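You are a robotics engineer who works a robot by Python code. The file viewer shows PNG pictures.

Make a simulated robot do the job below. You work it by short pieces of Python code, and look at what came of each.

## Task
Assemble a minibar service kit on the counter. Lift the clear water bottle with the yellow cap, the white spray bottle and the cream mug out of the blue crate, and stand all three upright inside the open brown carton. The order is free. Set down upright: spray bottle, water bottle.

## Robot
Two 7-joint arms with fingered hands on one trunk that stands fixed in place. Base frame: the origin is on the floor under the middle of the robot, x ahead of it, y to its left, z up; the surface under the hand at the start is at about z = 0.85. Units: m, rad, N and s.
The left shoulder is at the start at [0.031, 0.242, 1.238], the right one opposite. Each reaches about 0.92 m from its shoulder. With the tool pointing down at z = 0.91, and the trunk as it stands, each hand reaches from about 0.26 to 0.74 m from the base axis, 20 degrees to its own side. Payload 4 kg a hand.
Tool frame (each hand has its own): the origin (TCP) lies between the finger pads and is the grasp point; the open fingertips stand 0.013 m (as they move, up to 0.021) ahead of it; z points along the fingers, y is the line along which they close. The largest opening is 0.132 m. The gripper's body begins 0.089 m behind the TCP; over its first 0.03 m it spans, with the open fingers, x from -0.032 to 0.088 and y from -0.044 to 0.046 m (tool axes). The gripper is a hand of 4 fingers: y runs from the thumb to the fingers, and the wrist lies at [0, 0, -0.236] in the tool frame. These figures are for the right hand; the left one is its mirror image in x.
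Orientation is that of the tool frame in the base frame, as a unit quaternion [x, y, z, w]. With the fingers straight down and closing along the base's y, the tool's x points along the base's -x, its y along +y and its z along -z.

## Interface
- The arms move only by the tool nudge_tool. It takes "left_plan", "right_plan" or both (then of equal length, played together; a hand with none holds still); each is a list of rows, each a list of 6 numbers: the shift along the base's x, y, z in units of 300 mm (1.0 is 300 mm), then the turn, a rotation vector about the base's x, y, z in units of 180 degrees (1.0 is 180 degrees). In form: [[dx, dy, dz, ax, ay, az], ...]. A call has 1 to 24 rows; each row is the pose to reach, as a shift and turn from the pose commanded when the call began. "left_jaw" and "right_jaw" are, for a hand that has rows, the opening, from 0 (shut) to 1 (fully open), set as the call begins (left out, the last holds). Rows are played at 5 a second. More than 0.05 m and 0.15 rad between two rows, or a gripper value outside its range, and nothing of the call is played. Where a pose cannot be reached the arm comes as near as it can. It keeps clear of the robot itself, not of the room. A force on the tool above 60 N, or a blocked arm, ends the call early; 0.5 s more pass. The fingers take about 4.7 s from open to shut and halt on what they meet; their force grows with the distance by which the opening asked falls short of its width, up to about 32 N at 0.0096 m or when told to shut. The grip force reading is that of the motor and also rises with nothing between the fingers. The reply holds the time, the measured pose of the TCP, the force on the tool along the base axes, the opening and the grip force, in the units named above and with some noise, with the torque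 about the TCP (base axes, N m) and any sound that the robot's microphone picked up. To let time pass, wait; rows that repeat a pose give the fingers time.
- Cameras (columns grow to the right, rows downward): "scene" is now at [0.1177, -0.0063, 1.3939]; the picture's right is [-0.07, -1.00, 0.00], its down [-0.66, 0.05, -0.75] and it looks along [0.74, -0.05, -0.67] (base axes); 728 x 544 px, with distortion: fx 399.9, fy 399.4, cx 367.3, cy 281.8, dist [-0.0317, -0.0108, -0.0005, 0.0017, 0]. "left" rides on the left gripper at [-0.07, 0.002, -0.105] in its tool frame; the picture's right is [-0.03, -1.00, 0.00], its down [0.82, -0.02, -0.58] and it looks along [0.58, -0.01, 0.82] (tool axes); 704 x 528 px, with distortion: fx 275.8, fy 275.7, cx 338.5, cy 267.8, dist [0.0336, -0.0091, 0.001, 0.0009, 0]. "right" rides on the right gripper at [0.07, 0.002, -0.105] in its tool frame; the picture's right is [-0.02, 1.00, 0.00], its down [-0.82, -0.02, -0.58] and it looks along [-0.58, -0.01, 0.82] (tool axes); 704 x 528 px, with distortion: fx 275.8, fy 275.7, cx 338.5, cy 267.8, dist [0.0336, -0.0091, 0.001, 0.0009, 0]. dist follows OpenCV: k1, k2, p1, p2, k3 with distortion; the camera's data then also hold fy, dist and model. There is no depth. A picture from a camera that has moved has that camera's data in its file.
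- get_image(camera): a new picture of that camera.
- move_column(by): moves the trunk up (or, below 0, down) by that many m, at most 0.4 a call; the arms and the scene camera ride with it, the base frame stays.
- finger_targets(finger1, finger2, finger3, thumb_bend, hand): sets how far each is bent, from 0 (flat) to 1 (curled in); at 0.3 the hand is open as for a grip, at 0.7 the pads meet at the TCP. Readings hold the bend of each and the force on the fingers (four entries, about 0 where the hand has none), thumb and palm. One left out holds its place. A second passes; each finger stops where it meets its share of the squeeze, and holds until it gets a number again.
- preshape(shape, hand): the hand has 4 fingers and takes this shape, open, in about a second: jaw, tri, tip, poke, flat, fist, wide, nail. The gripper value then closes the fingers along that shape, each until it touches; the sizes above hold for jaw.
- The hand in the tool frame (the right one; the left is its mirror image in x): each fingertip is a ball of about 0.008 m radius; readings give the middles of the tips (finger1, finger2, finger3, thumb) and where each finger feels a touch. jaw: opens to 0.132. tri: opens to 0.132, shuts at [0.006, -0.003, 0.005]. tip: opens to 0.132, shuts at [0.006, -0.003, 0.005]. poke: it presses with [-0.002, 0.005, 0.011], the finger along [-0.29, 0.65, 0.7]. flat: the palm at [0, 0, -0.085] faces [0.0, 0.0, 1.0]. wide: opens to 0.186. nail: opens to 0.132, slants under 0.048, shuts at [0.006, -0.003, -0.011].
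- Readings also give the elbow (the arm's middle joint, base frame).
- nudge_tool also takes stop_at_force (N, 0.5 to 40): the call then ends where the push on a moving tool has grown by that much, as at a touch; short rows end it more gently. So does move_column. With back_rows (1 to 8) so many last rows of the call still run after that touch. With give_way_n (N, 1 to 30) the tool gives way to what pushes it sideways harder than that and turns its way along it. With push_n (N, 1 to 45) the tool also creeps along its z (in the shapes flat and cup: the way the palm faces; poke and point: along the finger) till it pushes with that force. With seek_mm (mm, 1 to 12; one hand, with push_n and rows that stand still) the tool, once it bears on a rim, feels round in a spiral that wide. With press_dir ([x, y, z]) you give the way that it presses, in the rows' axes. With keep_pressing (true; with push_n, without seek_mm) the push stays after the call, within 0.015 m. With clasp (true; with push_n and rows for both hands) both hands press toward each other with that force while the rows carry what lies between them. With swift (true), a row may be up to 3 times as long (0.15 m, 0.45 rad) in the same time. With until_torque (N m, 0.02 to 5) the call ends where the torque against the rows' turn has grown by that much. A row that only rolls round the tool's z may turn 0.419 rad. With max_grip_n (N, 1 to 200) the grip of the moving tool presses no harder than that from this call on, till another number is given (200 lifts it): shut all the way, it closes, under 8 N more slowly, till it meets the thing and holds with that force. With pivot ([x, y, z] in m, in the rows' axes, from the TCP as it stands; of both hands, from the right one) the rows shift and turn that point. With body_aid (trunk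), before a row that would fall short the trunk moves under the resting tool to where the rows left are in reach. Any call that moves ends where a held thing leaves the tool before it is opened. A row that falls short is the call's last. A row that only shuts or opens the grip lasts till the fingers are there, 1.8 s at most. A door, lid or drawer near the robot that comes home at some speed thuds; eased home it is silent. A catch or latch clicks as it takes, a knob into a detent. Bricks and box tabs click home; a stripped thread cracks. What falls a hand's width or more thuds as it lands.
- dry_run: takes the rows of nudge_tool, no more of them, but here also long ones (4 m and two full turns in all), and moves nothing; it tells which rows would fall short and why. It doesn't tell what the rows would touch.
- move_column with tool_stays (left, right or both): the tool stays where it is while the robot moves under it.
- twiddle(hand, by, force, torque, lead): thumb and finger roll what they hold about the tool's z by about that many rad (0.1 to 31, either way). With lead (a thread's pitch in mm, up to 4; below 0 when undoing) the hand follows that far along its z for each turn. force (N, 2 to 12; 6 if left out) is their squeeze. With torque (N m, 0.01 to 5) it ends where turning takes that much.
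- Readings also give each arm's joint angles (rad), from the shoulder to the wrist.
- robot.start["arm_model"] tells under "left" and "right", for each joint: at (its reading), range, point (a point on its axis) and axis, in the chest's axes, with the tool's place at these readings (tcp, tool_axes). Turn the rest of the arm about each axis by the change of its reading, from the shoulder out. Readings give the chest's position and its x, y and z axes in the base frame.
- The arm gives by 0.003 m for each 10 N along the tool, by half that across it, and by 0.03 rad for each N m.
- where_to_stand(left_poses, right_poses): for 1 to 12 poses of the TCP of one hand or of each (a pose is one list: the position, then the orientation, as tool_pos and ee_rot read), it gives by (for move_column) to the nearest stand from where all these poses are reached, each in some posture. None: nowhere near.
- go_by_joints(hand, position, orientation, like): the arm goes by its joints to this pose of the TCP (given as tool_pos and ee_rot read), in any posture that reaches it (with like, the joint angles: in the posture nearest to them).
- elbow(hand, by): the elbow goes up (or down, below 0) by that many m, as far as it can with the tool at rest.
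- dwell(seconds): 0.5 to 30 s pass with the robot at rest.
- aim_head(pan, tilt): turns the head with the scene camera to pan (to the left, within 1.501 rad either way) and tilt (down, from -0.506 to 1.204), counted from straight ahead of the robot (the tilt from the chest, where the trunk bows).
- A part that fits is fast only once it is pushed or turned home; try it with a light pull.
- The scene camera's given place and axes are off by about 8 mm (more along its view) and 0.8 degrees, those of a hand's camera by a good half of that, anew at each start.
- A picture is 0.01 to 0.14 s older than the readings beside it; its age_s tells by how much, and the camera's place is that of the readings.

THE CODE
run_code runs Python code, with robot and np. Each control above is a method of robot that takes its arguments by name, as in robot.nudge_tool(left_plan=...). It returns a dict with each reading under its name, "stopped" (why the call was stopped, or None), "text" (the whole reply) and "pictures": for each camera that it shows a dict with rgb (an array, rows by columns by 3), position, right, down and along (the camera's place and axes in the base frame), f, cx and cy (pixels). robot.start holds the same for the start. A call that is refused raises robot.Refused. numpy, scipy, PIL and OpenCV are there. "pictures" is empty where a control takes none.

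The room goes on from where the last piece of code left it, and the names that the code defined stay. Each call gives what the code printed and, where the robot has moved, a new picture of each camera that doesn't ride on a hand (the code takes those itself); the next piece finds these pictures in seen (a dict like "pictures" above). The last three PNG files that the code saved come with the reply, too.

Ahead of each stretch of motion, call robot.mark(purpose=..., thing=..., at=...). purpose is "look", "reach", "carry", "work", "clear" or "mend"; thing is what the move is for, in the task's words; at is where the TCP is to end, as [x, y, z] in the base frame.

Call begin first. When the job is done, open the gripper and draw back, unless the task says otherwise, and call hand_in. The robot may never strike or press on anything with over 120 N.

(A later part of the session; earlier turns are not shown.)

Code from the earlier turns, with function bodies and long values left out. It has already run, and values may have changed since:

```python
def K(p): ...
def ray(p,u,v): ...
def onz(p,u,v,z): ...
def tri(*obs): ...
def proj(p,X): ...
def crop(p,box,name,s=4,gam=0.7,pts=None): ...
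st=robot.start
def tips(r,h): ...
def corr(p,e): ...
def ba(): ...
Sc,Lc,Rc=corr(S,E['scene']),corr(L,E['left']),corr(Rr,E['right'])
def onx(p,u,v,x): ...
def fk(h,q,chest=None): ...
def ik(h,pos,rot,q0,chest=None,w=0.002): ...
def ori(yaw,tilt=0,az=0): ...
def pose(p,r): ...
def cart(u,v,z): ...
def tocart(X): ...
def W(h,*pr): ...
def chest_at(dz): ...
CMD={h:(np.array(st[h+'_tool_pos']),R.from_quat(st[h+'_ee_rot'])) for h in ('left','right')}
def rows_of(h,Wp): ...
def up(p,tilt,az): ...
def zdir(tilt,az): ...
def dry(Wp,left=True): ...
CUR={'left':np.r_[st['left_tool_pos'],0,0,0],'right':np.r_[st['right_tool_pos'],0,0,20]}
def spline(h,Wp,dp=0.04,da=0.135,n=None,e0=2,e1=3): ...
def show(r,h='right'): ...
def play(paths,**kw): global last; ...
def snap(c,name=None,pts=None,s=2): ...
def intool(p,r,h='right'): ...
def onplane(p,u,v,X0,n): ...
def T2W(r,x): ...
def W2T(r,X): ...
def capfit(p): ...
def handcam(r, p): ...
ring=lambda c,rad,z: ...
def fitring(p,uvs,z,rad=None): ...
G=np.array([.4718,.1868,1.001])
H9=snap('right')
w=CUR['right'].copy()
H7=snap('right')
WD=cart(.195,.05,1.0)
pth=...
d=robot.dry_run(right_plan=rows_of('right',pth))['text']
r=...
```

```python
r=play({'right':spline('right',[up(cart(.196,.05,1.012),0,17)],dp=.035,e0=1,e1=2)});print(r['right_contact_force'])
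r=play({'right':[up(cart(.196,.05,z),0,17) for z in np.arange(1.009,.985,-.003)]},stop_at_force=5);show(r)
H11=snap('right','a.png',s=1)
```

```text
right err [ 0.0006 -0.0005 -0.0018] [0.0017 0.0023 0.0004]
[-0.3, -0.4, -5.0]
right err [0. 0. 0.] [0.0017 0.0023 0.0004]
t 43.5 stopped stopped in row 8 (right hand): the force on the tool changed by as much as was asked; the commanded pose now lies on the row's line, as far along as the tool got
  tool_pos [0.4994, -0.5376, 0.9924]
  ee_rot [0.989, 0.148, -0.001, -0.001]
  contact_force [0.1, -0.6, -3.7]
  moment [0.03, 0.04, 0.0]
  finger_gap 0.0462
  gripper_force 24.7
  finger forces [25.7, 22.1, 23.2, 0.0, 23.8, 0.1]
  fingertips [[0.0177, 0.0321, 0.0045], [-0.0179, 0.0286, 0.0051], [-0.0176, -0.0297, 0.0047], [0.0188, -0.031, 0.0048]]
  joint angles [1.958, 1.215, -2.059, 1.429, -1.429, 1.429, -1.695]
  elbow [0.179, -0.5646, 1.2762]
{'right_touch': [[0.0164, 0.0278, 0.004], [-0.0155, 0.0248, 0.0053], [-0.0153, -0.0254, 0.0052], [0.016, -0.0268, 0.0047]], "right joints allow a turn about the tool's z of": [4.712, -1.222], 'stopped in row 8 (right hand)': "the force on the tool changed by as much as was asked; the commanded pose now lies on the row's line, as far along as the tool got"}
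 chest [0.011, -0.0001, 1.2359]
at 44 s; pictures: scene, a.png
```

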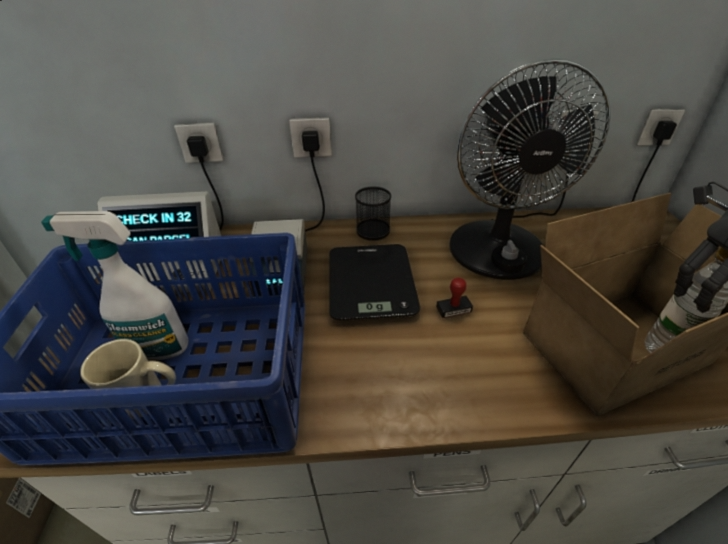

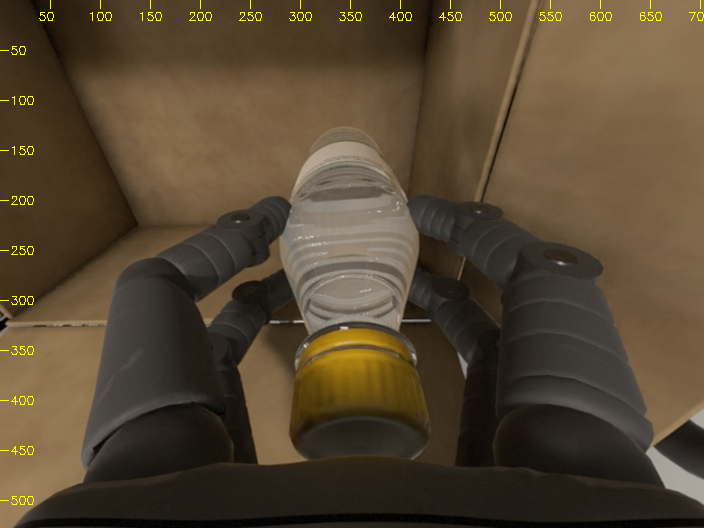

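```python
robot.mark(purpose='clear',thing='water bottle',at=[float(a) for a in cart(.196,.05,1.14)])
r=play({'right':[CUR['right'].copy()]},right_jaw=0.48);show(r)
if max(r['right_finger forces'])<0.5:
    r=robot.move_column(by=0.15);last=r;show(r);print(r['left_tool_pos'],r['left_ee_rot'],r['chest axes'])
    print(robot.dry_run(left_plan=[[0]*6],right_plan=[[0]*6])['text'])
    H12=snap('right','a.png',s=1);S12=snap('scene');crop(S12,(0,230,320,520),'b.png',4)
```

```text
right err [-0.0004 -0.0001 -0.0004] [0.002  0.0003 0.0004]
t 45.1 stopped None
  tool_pos [0.499, -0.5377, 0.992]
  ee_rot [0.989, 0.148, 0.0, -0.001]
  contact_force [-0.1, -0.1, 0.1]
  moment [0.03, -0.01, 0.0]
  finger_gap 0.0643
  gripper_force 0.1
  finger forces [0.0, 0.0, 0.0, 0.0, 0.0, 0.1]
  fingertips [[0.0176, 0.0402, 0.0058], [-0.0183, 0.0395, 0.0052], [-0.0177, -0.0396, 0.0046], [0.0187, -0.0406, 0.0052]]
  joint angles [1.957, 1.216, -2.058, 1.429, -1.429, 1.428, -1.695]
  elbow [0.1768, -0.5645, 1.273]
{'left_mean force': [-0.08, -0.05, 0.12], 'right_mean force': [0.03, 0.16, -0.25], "right joints allow a turn about the tool's z of": [4.712, -1.222]}
 chest [0.0109, -0.0, 1.236]
t 47.4 stopped None
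  tool_pos [0.5006, -0.54, 1.1412]
  ee_rot [0.989, 0.148, -0.001, -0.001]
  contact_force [-0.5, 0.3, 0.3]
  moment [-0.01, -0.01, 0.02]
  finger_gap 0.0643
  gripper_force 0.1
  finger forces [0.0, 0.0, 0.1, 0.0, 0.0, 0.1]
  fingertips [[0.0184, 0.0401, 0.0041], [-0.0183, 0.0395, 0.0052], [-0.0177, -0.0396, 0.0046], [0.0187, -0.0406, 0.0052]]
  joint angles [1.375, 1.211, -1.318, 1.388, -1.651, 1.623, -1.703]
  elbow [0.1703, -0.5648, 1.3664]
{}
 chest [0.002, -0.0, 1.387]
[0.3985, 0.5584, 1.3393] [-0.216, 0.976, -0.002, 0.001] [[1.0, 0.0, -0.0064], [0.0, 1.0, 0.0], [0.0064, 0.0, 1.0]]
every row is in reach
left fingertips at the last pose, as now bent (base frame): [[0.384, 0.634, 1.335], [0.351, 0.619, 1.335], [0.414, 0.485, 1.336], [0.446, 0.5, 1.336]]
right fingertips at the last pose, as now bent (base frame): [[0.529, -0.572, 1.137], [0.494, -0.582, 1.137], [0.471, -0.506, 1.137], [0.505, -0.495, 1.137]]
at 47 s; pictures: scene, a.png, b.png
```

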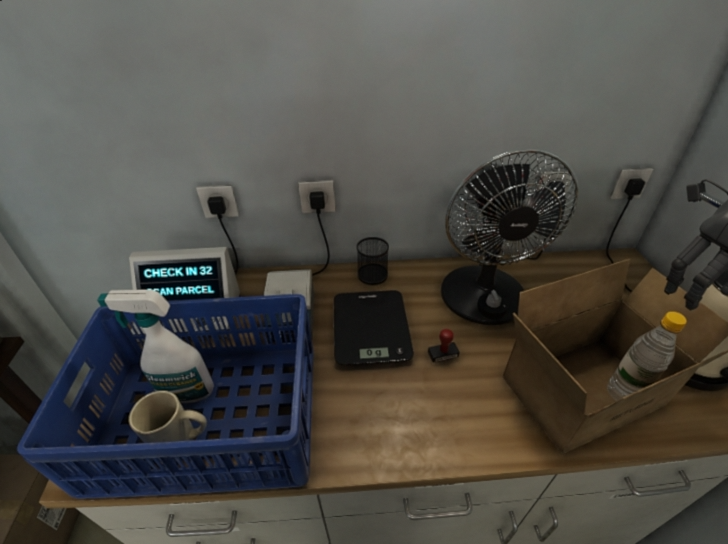

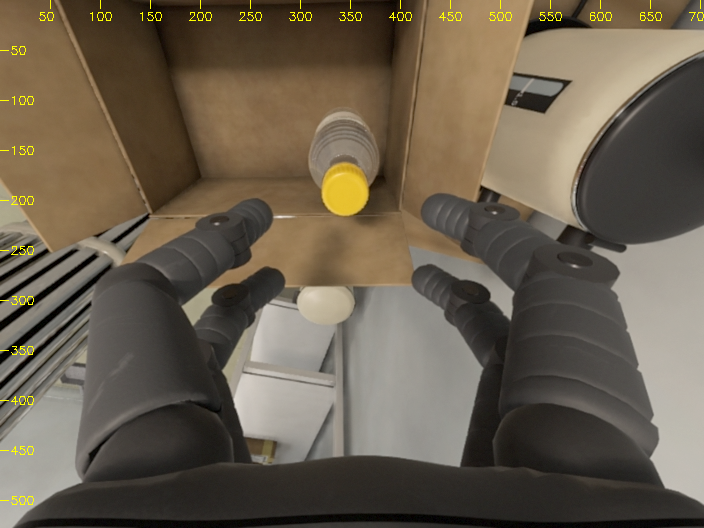

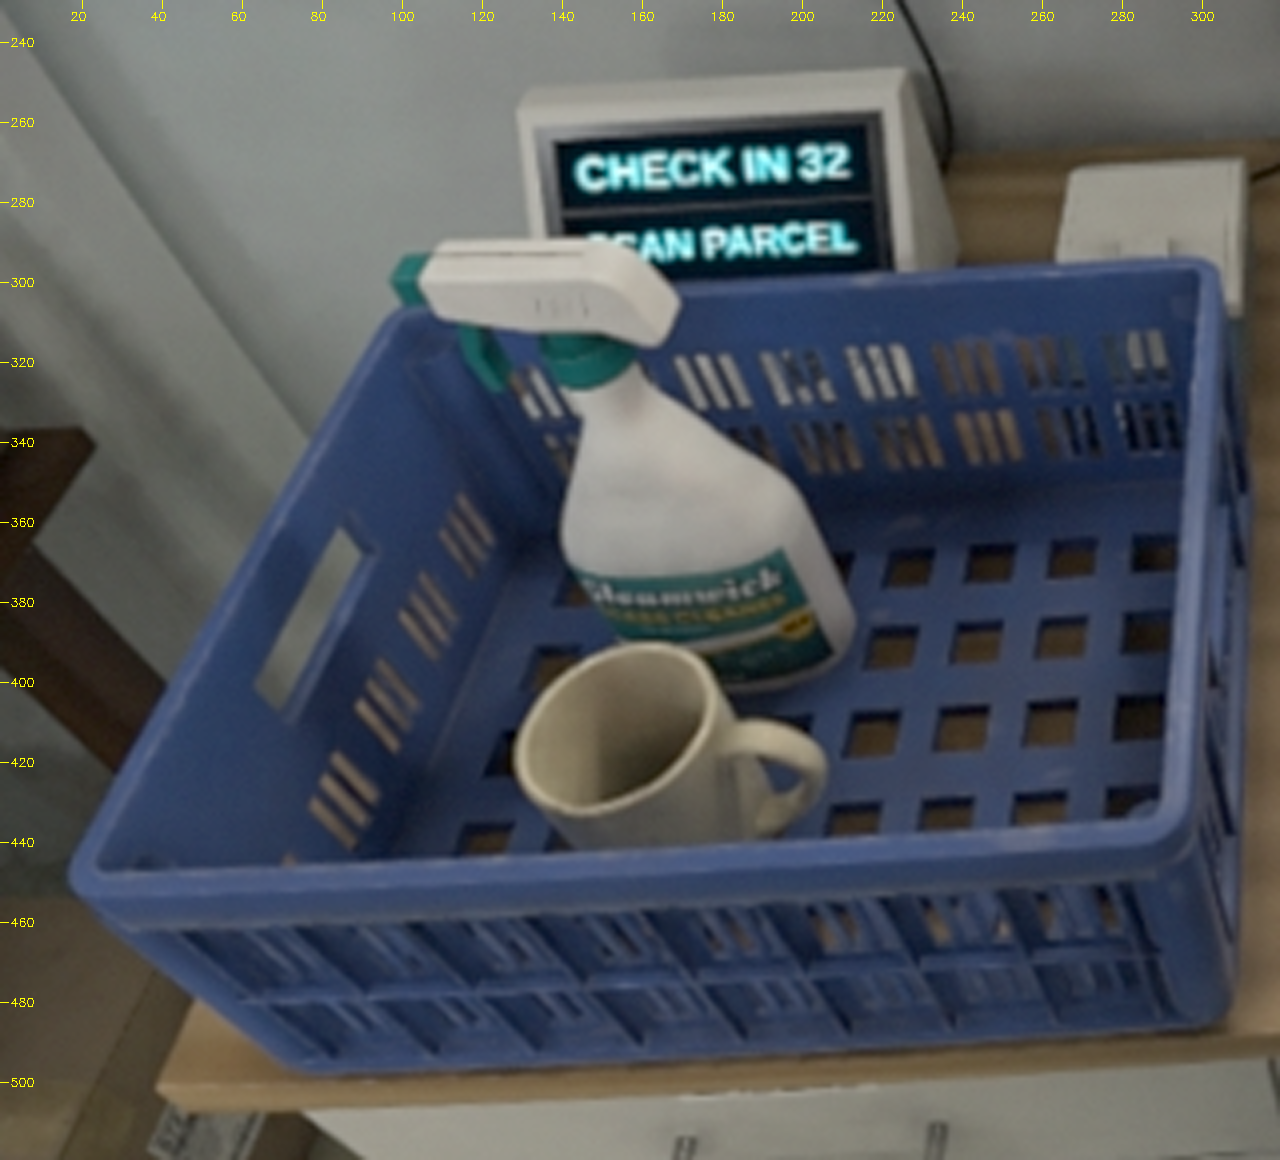

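```python
def sync(h):
    d=robot.dry_run(**{h+'_plan':[[0]*6]})
    t=np.array(d[h+' fingertips at the last pose, as now bent (base frame)'])
    Rt=ori(*CUR[h][3:]);CUR[h][:3]=(t-Rt.apply(np.array(last[h+'_fingertips']))).mean(0)
    CMD[h]=(CUR[h][:3].copy(),Rt);print(h,'cmd',CUR[h],last[h+'_tool_pos'])
sync('left');sync('right')
print(tri((Sc,105,214.5),(Lc,53,102),(S12,144.5,292.5)),tri((Sc,57,215.2),(S12,108,293)))
SP=np.array([.5725,.333,1.119]);MID=np.array([.48,-.085])
def dn(p,yaw): return np.r_[p,yaw,0,0]
CUR['right'][5]=0
print(robot.dry_run(left_plan=rows_of('left',[dn(SP+[0,0,.08],90),dn(SP,90),dn(SP+[0,-.03,.19],90),dn([*MID,1.31],95),dn([*MID,1.1],100)]))['text'])
print(robot.dry_run(right_plan=rows_of('right',[dn([.49,-.3,1.22],150),dn([*MID,1.2],100),dn([*MID,1.1],100),dn([.5,-.15,1.36],100),dn(cart(.187,.132,1.36),107),dn(cart(.187,.132,1.11),107)]))['text'])
robot.mark(purpose='reach',thing='spray bottle',at=[float(a) for a in SP])
p=spline('left',[dn([.54,.375,1.25],80),dn(SP+[0,0,.055],90)])
r=play({'left':p},left_jaw=0.45);show(r,'left')
L1=snap('left','a.png',pts=np.vstack([tips(r,'left'),[[.5725,y,1.13] for y in (.305,.333,.37)]]))
```

```text
left cmd [ 0.3985  0.5592  1.3403 25.      0.      0.    ] [0.3985, 0.5584, 1.3393]
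right cmd [  0.4995  -0.539    1.1418 197.       0.      17.    ] [0.5006, -0.54, 1.1412]
(array([0.5724, 0.3093, 1.129 ]), [0.0029, 0.0034, 0.0056]) (array([0.5779, 0.3737, 1.1295]), [0.0014, 0.0014])
every row is in reach
left fingertips at the last pose, as now bent (base frame): [[0.404, -0.08, 1.095], [0.411, -0.115, 1.095], [0.556, -0.089, 1.095], [0.55, -0.054, 1.096]]
every row is in reach
right fingertips at the last pose, as now bent (base frame): [[0.544, -0.534, 1.105], [0.533, -0.5, 1.105], [0.61, -0.476, 1.105], [0.62, -0.511, 1.105]]
left err [ 0.002   0.001  -0.0006] [ 0.0042  0.0014 -0.0028]
t 50.5 stopped None
  tool_pos [0.5745, 0.334, 1.1734]
  ee_rot [-0.706, 0.708, 0.002, 0.001]
  contact_force [-0.3, 0.2, 0.3]
  moment [0.04, -0.01, -0.04]
  finger_gap 0.0587
  gripper_force 0.0
  finger forces [0.0, 0.0, 0.0, 0.0, 0.1, 0.0]
  fingertips [[-0.0178, 0.0373, 0.0047], [0.0188, 0.0371, 0.0049], [0.0176, -0.0373, 0.005], [-0.0174, -0.0383, 0.0048]]
  joint angles [1.768, 0.824, -1.806, 1.408, -1.431, 1.503, 0.562]
  elbow [0.2808, 0.4771, 1.4305]
{"left joints allow a turn about the tool's z of": [3.491, -2.443]}
 chest [0.0016, -0.0, 1.3865]
at 50 s; pictures: scene, a.png
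```

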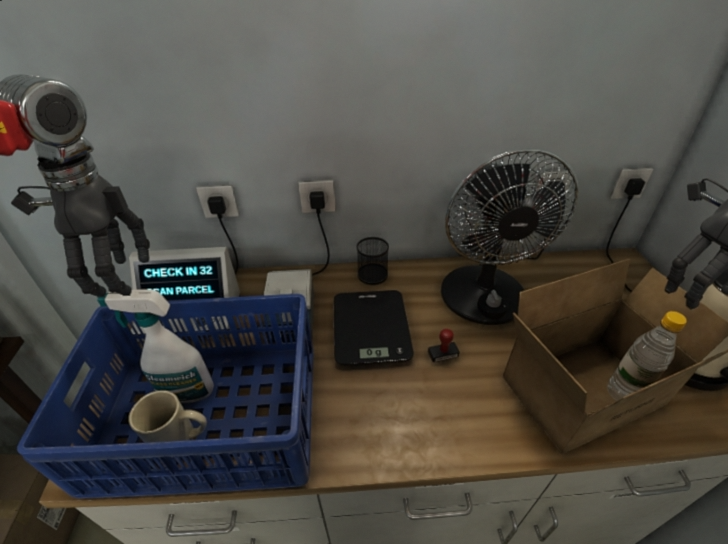

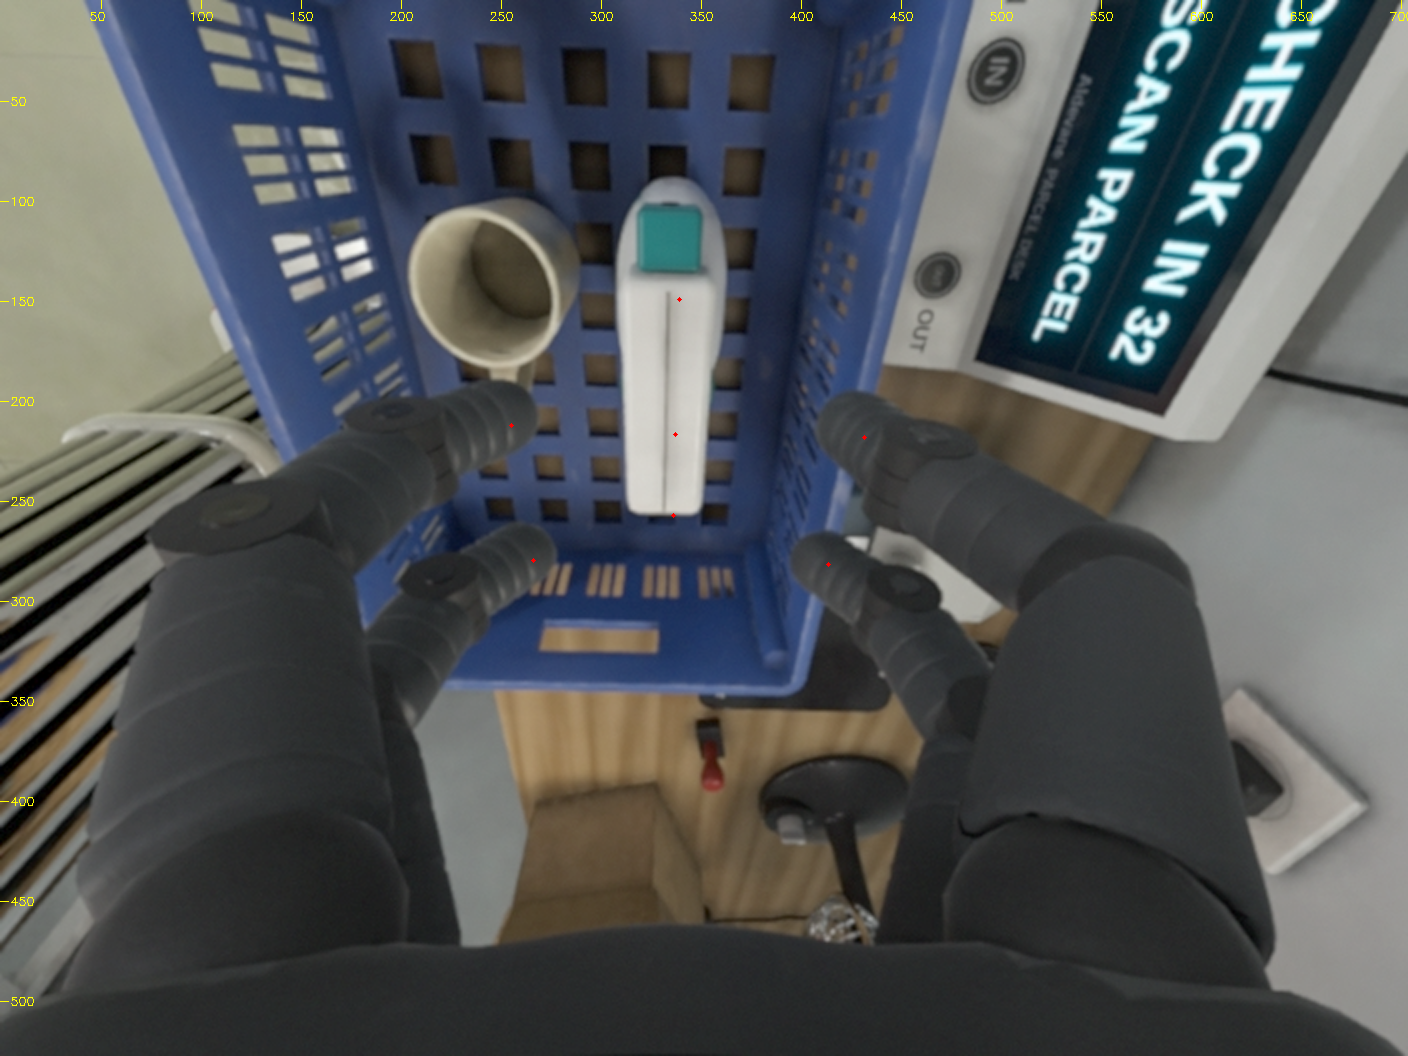

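```python
print([onz(L1,u,v,1.129) for u,v in [(333.5,145),(332,255),(334.5,102),(311,145),(356.5,145)]])
print(tri((Sc,105,214.5),(Lc,53,102),(L1,332,255)),tri((Sc,57,215.2),(L1,333.5,145)))
print(fitring(L1,[(204,135),(210,113),(233,101),(260,110),(280,140),(275,168),(250,183),(222,170)],.951))
SP=np.array([.569,.333,1.119])
r=play({'left':spline('left',[dn(SP,90)],dp=.025,e0=1,e1=2)},left_jaw=0.33);show(r,'left')
S13=snap('scene');crop(S13,(60,220,220,380),'a.png',5,pts=tips(r,'left'))
L2=snap('left');crop(L2,(200,100,480,380),'b.png',3)
```

```text
[array([0.5695, 0.3716, 1.129 ]), array([0.5697, 0.306 , 1.129 ]), array([0.5697, 0.39  , 1.129 ]), array([0.5582, 0.3713, 1.129 ]), array([0.5811, 0.3719, 1.129 ])]
(array([0.5713, 0.3055, 1.1293]), [0.001, 0.0013, 0.0017]) (array([0.5714, 0.3702, 1.1324]), [0.0027, 0.0027])
[0.4678 0.3333 0.041 ]
left err [0.001  0.0019 0.0007] [ 0.0042  0.0014 -0.0028]
t 51.7 stopped None
  tool_pos [0.57, 0.3349, 1.1197]
  ee_rot [-0.706, 0.708, 0.002, 0.001]
  contact_force [0.2, 0.2, -0.8]
  moment [-0.02, 0.01, -0.02]
  finger_gap 0.0433
  gripper_force 0.0
  finger forces [0.1, 0.1, 0.1, 0.0, 0.0, 0.0]
  fingertips [[-0.0178, 0.0291, 0.0048], [0.018, 0.0293, 0.0052], [0.0187, -0.0292, 0.0052], [-0.0185, -0.0301, 0.0045]]
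  joint angles [1.7, 0.827, -1.852, 1.426, -1.464, 1.396, 0.574]
  elbow [0.2809, 0.4812, 1.4088]
{"left joints allow a turn about the tool's z of": [3.491, -2.443]}
 chest [0.0025, 0.0006, 1.385]
at 52 s; pictures: scene, a.png, b.png
```

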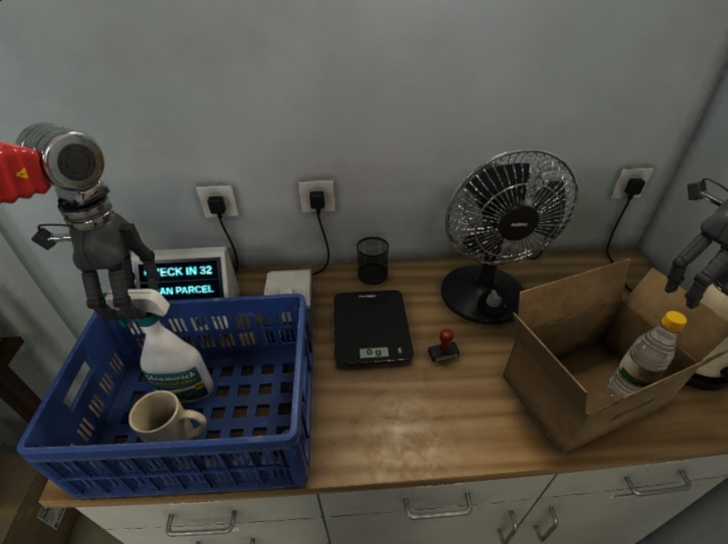

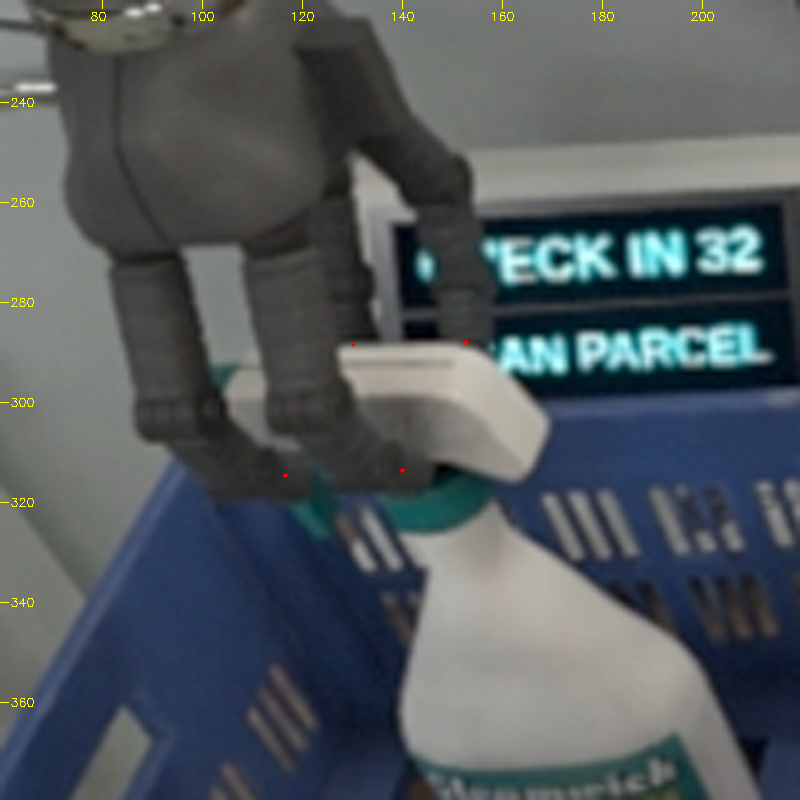

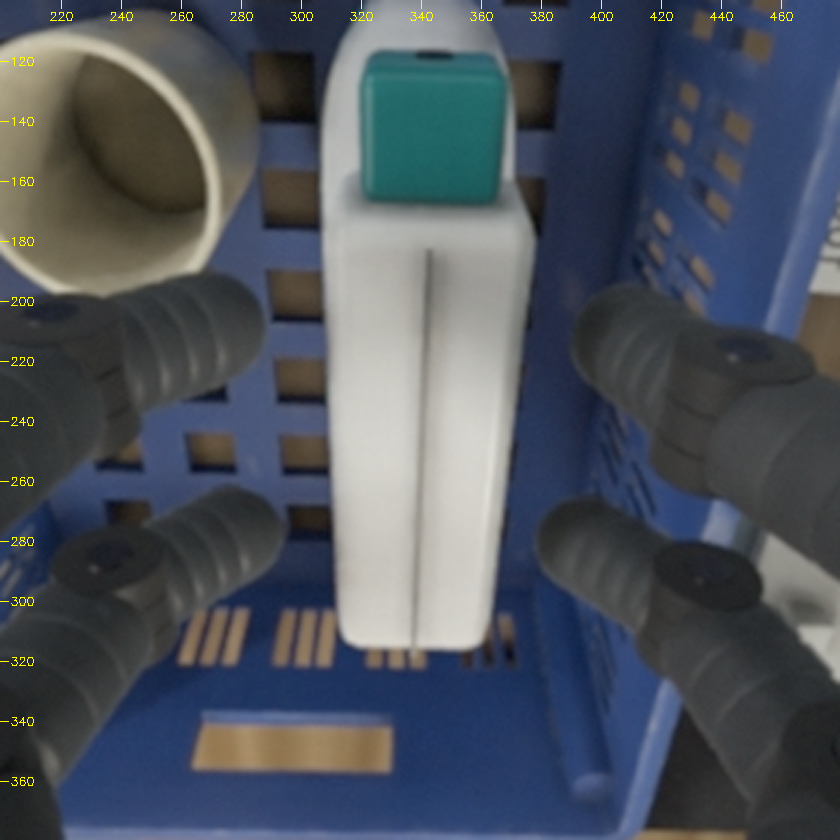

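```python
w=CUR['left'].copy()
r=play({'left':[w]*3},left_jaw=0.0,max_grip_n=28);show(r,'left')
L3=snap('left');crop(L3,(200,100,480,380),'a.png',2)
if min(np.array(r['left_finger forces'])[[0,1,2,4]])>3:
    robot.mark(purpose='carry',thing='spray bottle',at=[.48,-.085,1.108])
    w[2]+=0.05
    r=play({'left':spline('left',[w],dp=.02,e0=2,e1=1)});show(r,'left')
    L4=snap('left');crop(L4,(200,100,480,380),'b.png',2)
```

```text
left err [0.001  0.0016 0.0003] [ 0.0042  0.0014 -0.0028]
t 54.0 stopped None
  tool_pos [0.57, 0.3346, 1.1193]
  ee_rot [-0.706, 0.708, 0.002, 0.001]
  contact_force [-0.2, 0.7, -1.0]
  moment [0.03, 0.04, 0.0]
  finger_gap 0.0204
  gripper_force 27.8
  finger forces [25.7, 25.6, 24.6, 0.0, 27.0, 0.0]
  fingertips [[-0.0175, 0.0158, 0.0038], [0.0174, 0.0159, 0.0046], [0.0178, -0.0175, 0.0046], [-0.0174, -0.0164, 0.0042]]
  joint angles [1.7, 0.827, -1.852, 1.428, -1.464, 1.398, 0.576]
  elbow [0.2826, 0.4832, 1.4093]
{'left_mean force': [0.25, -0.13, 0.1], 'left_touch': [[-0.0167, 0.0125, 0.0033], [0.0182, 0.0113, 0.0046], [0.0182, -0.0125, 0.0036], [-0.0184, -0.012, 0.0032]], 'right_mean force': [0.12, -0.02, -0.03], "left joints allow a turn about the tool's z of": [3.491, -2.443]}
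 chest [0.0028, 0.0008, 1.385]
left err [ 0.0002 -0.0008 -0.0006] [ 0.0042  0.0014 -0.0028]
t 56.0 stopped None
  tool_pos [0.5692, 0.3322, 1.1684]
  ee_rot [-0.706, 0.708, 0.002, 0.001]
  contact_force [0.6, 0.0, -8.5]
  moment [0.02, 0.04, 0.01]
  finger_gap 0.0204
  gripper_force 28.4
  finger forces [25.6, 25.4, 24.4, 0.0, 26.5, 0.0]
  fingertips [[-0.0175, 0.0158, 0.0038], [0.0174, 0.0159, 0.0046], [0.0178, -0.0175, 0.0046], [-0.0174, -0.0164, 0.0042]]
  joint angles [1.77, 0.833, -1.817, 1.433, -1.433, 1.492, 0.574]
  elbow [0.2747, 0.4838, 1.4301]
{'left_touch': [[-0.018, 0.0115, 0.0039], [0.0182, 0.0106, 0.0047], [0.018, -0.0126, 0.0042], [-0.0183, -0.0119, 0.0047]], "left joints allow a turn about the tool's z of": [3.491, -2.443]}
 chest [0.0033, 0.0003, 1.3846]
at 56 s; pictures: scene, a.png, b.png
```

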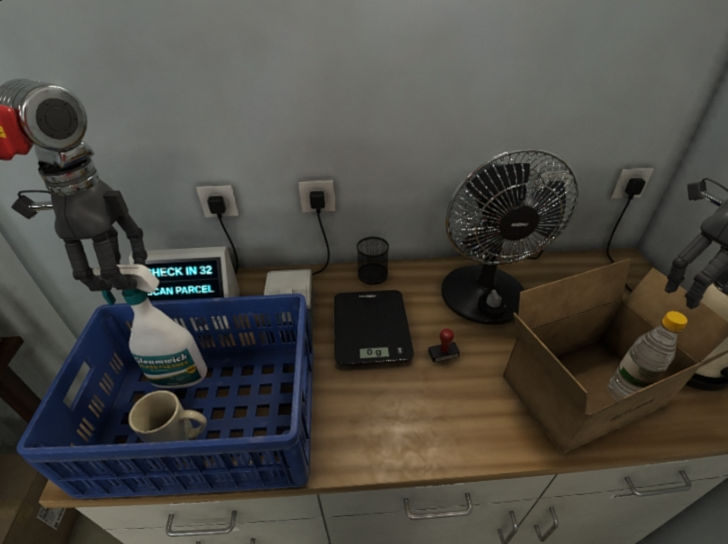

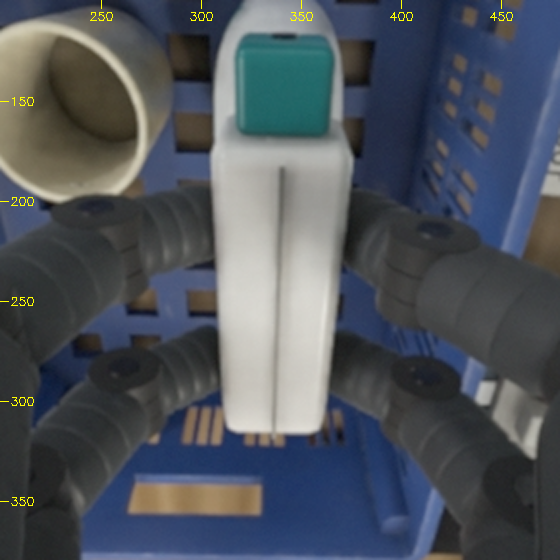

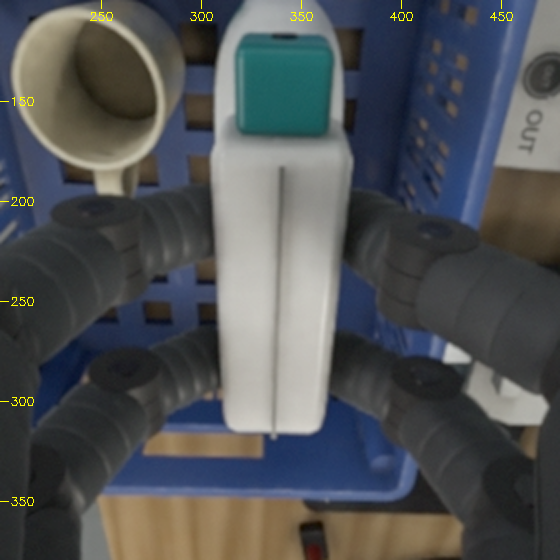

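```python
MID=np.array([.485,-.09])
p=spline('left',[dn([.563,.305,1.265],90),dn([.54,.19,1.315],92),dn([.497,0,1.31],97),dn([.486,-.082,1.23],100),dn([*MID,1.12],100)],dp=.04,e0=2,e1=3)
print(len(p));r=play({'left':p});print(r['left_contact_force'],r['stopped'])
if not r['stopped'] and r['left_contact_force'][2]<-5:
    r=play({'left':[dn([*MID,z],100) for z in np.arange(1.117,1.094,-.003)]},stop_at_force=7)
show(r,'left')
L5=snap('left','a.png',s=1)
```

```text
19
left err [ 0.0015  0.0004 -0.0002] [ 0.0046 -0.0039  0.0024]
[0.7, 0.2, -7.3] None
left err [0. 0. 0.] [ 0.0031 -0.0026  0.0024]
t 62.9 stopped stopped in row 7 (left hand): the force on the tool changed by as much as was asked; the commanded pose now lies on the row's line, as far along as the tool got
  tool_pos [0.4852, -0.0905, 1.1056]
  ee_rot [0.767, -0.642, 0.0, -0.002]
  contact_force [0.5, 0.5, -6.7]
  moment [0.03, 0.06, -0.02]
  finger_gap 0.0205
  gripper_force 28.0
  finger forces [25.2, 26.1, 24.9, 0.0, 26.5, 0.0]
  fingertips [[-0.0175, 0.0158, 0.0038], [0.0174, 0.0159, 0.0046], [0.0178, -0.0175, 0.0046], [-0.0174, -0.0164, 0.0042]]
  joint angles [1.698, -0.012, -1.862, 1.34, -1.386, 1.319, 1.491]
  elbow [0.3733, 0.2082, 1.4209]
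{'left_touch': [[-0.0181, 0.0117, 0.0043], [0.017, 0.0115, 0.0059], [0.0176, -0.0133, 0.0038], [-0.0176, -0.011, 0.0034]], "left joints allow a turn about the tool's z of": [4.363, -1.571], 'stopped in row 7 (left hand)': "the force on the tool changed by as much as was asked; the commanded pose now lies on the row's line, as far along as the tool got"}
 chest [0.0029, -0.0002, 1.385]
at 63 s; pictures: scene, a.png
```

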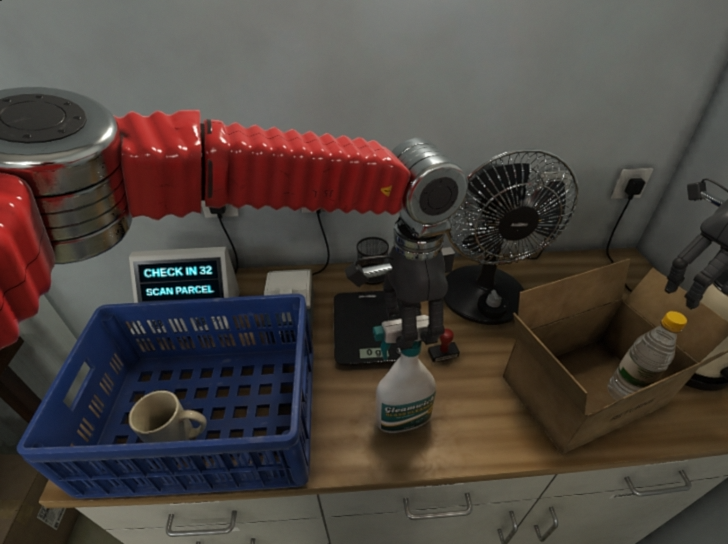

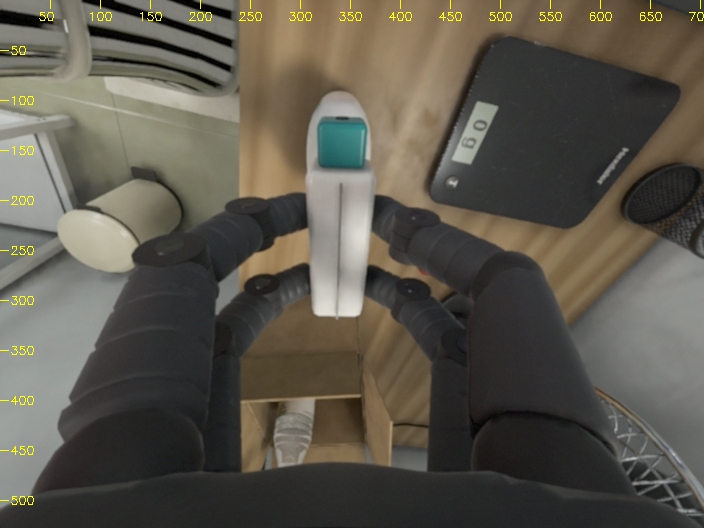

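```python
robot.mark(purpose='clear',thing='spray bottle',at=[.485,-.08,1.18])
w=CUR['left'].copy();w[2]-=.001
r=play({'left':[w]},left_jaw=0.36);show(r,'left')
L6=snap('left');crop(L6,(200,80,480,380),'a.png',2)
print('near wall floor',[onz(Lc,u,v,.863) for u,v in [(200,214),(340,220)]],[onz(L1,u,v,.863) for u,v in [(180,100),(222,250)]])
print('near rim',[onz(Lc,u,v,1.012) for u,v in [(220,267),(340,271)]],[onz(L1,u,v,1.012) for u,v in [(58,0),(125,200)]])
print('slots',tri((Lc,350,227.5),(L1,211,272)))
# knuckle positions in tool frame from L1 (opening .059) and L (opening .132)
def toolpt(p,Rt,pos,u,v,x):
    n=Rt.apply([1,0,0]);return Rt.inv().apply(onplane(p,u,v,pos+n*x,n)-pos)
for p_,Rt,pos,uvs in [(L1,ori(90),np.array([.5745,.334,1.1734]),[(118,255),(75,268),(198,205),(597,290)]),(Lc,ori(0),np.array(st['left_tool_pos']),[(96,259),(50,274),(130,208),(607,290)])]:
    print([toolpt(p_,Rt,pos,u,v,-.028) for u,v in uvs])
crop(L1,(40,0,320,340),'b.png',3,pts=[[x,y,z] for y in (.29,.33,.37) for x,z in [(.385,1.012),(.39,.97),(.39,.863)]])
```

```text
left err [-0.0003  0.0005  0.0004] [ 0.0033 -0.0054  0.0024]
t 64.2 stopped None
  tool_pos [0.4849, -0.09, 1.105]
  ee_rot [0.767, -0.642, 0.001, -0.003]
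  contact_force [-0.2, -0.8, 0.0]
  moment [0.02, 0.0, -0.01]
  finger_gap 0.0484
  gripper_force 0.2
  finger forces [0.0, 0.0, 0.1, 0.0, 0.0, 0.0]
  fingertips [[-0.0181, 0.0314, 0.0045], [0.0177, 0.0313, 0.0045], [0.0186, -0.0323, 0.0052], [-0.0186, -0.032, 0.0047]]
  joint angles [1.695, -0.012, -1.864, 1.344, -1.389, 1.314, 1.494]
  elbow [0.3727, 0.2072, 1.4223]
{"left joints allow a turn about the tool's z of": [4.363, -1.571]}
 chest [0.002, -0.0001, 1.3852]
near wall floor [array([0.3832, 0.3816, 0.863 ]), array([0.3784, 0.138 , 0.863 ])] [array([0.3691, 0.3654, 0.863 ]), array([0.3732, 0.1415, 0.863 ])]
near rim [array([0.3775, 0.2972, 1.012 ]), array([0.3749, 0.1386, 1.012 ])] [array([0.3757, 0.4351, 1.012 ]), array([0.3613, 0.2904, 1.012 ])]
slots (array([0.3725, 0.1219, 0.8988]), [0.0088, 0.0088])
[array([-0.028 ,  0.0575, -0.046 ]), array([-0.028 ,  0.0634, -0.0519]), array([-0.028 ,  0.0513, -0.0131]), array([-0.028 , -0.0567, -0.0557])]
[array([-0.028 ,  0.0592, -0.0469]), array([-0.028 ,  0.0647, -0.0531]), array([-0.028 ,  0.0693, -0.0167]), array([-0.028 , -0.0599, -0.055 ])]
at 64 s; pictures: scene, a.png, b.png
```

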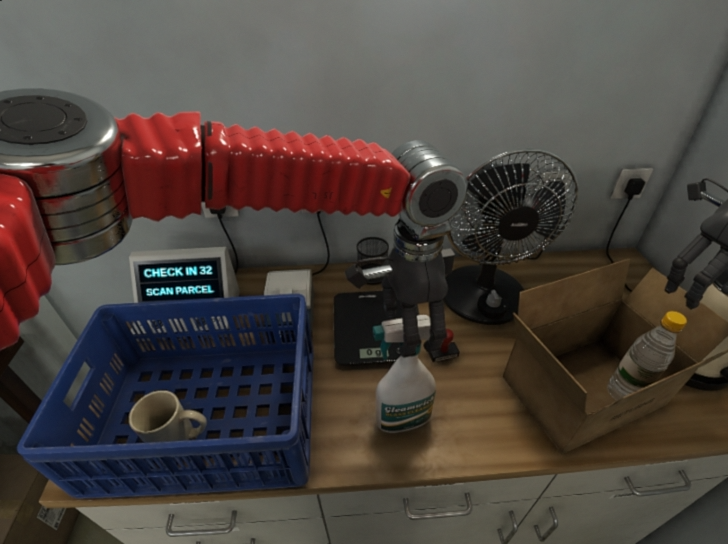

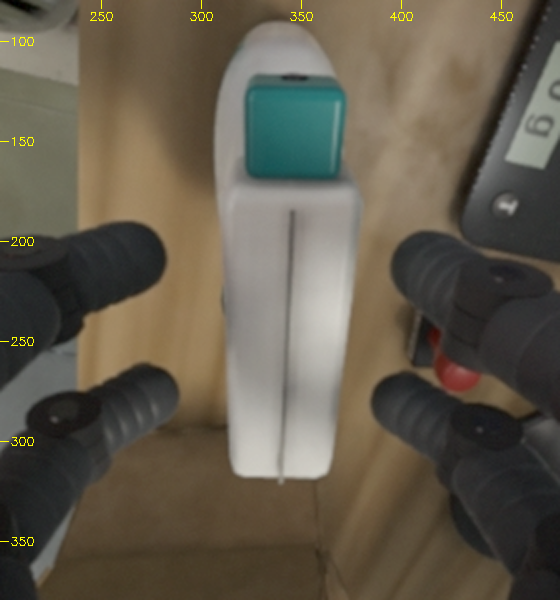

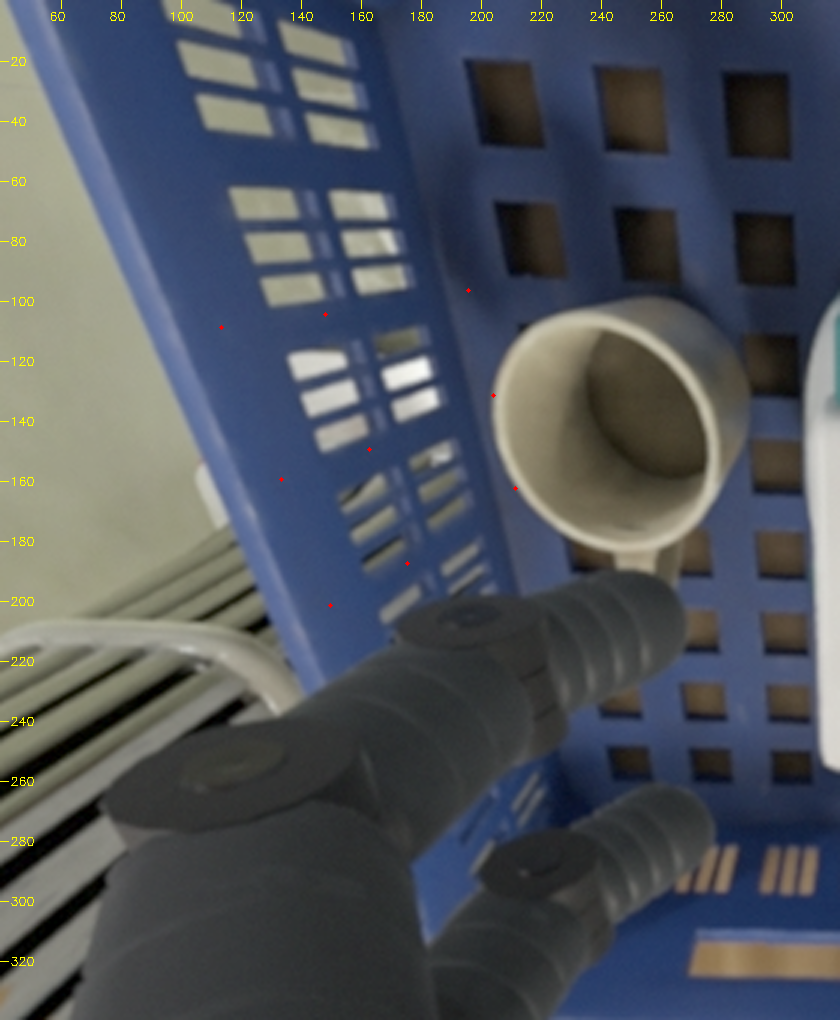

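```python
MG=np.array([.470,.3335,.928]);SP2=np.array([.487,-.09,1.106])
robot.mark(purpose='reach',thing='spray bottle',at=[float(a) for a in SP2])
pL=spline('left',[dn([.485,-.085,1.15],100),dn([.482,0,1.19],98),dn([.474,.25,1.14],92),dn([.470,.3335,1.03],90)],n=18,e0=1)
pR=spline('right',[dn([.498,-.49,1.165],185),dn([.492,-.3,1.2],140),dn([.488,-.14,1.195],106),dn(SP2+[0,0,.055],100)],n=18,e0=3)
d=robot.dry_run(left_plan=rows_of('left',pL),right_plan=rows_of('right',pR))['text'];print(d)
if 'short' not in d:
    r=play({'left':pL,'right':pR},left_jaw=0.76,right_jaw=0.42);show(r);show(r,'left')
    hd=np.array([np.cos(np.radians(100)),np.sin(np.radians(100)),0])
    H13=snap('right');crop(H13,(180,40,520,380),'a.png',3,pts=[SP2+[0,0,.01]+k*hd for k in (-.029,0,.036)])
    L7=snap('left');crop(L7,(160,20,520,360),'b.png',3,pts=ring(MG,.041,.951))
```

```text
every row is in reach
left fingertips at the last pose, as now bent (base frame): [[0.439, 0.352, 1.025], [0.439, 0.316, 1.025], [0.502, 0.316, 1.025], [0.502, 0.352, 1.025]]
right fingertips at the last pose, as now bent (base frame): [[0.451, -0.114, 1.157], [0.445, -0.079, 1.157], [0.523, -0.065, 1.157], [0.53, -0.1, 1.157]]
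left err [ 0.0006  0.0008 -0.0003] [ 0.0014 -0.0014  0.0042]
right err [ 0.0001  0.0011 -0.0003] [-0.0018  0.0041  0.004 ]
t 68.2 stopped None
  tool_pos [0.4871, -0.0889, 1.1607]
  ee_rot [0.767, -0.641, -0.001, 0.002]
  contact_force [-0.2, -0.6, -0.4]
  moment [0.04, -0.01, -0.01]
  finger_gap 0.0565
  gripper_force 0.0
  finger forces [0.0, 0.0, 0.0, 0.0, 0.0, 0.0]
  fingertips [[0.0179, 0.0355, 0.0042], [-0.0186, 0.036, 0.0048], [-0.0183, -0.0361, 0.0049], [0.0174, -0.0361, 0.0048]]
  joint angles [1.438, 0.487, -1.356, 1.723, -1.667, 1.738, 1.037]
  elbow [0.3452, -0.3827, 1.3483]
{"left joints allow a turn about the tool's z of": [3.665, -2.094], "right joints allow a turn about the tool's z of": [1.92, -4.014]}
 chest [0.003, 0.0001, 1.3852]
t 68.2 stopped None
  tool_pos [0.4706, 0.3343, 1.0297]
  ee_rot [0.709, -0.706, 0.0, -0.001]
  contact_force [-0.9, 0.5, -0.1]
  moment [-0.02, 0.0, 0.0]
  finger_gap 0.097
  gripper_force 0.1
  finger forces [0.0, 0.0, 0.0, 0.0, 0.0, 0.0]
  fingertips [[-0.0181, 0.0576, 0.0047], [0.0181, 0.0571, 0.0059], [0.0179, -0.0574, 0.0047], [-0.0177, -0.0572, 0.0044]]
  joint angles [1.646, 1.014, -2.004, 1.798, -1.621, 1.197, 0.789]
  elbow [0.2318, 0.5269, 1.3897]
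{"left joints allow a turn about the tool's z of": [3.665, -2.094], "right joints allow a turn about the tool's z of": [1.92, -4.014]}
 chest [0.003, 0.0001, 1.3852]
at 68 s; pictures: scene, a.png, b.png
```

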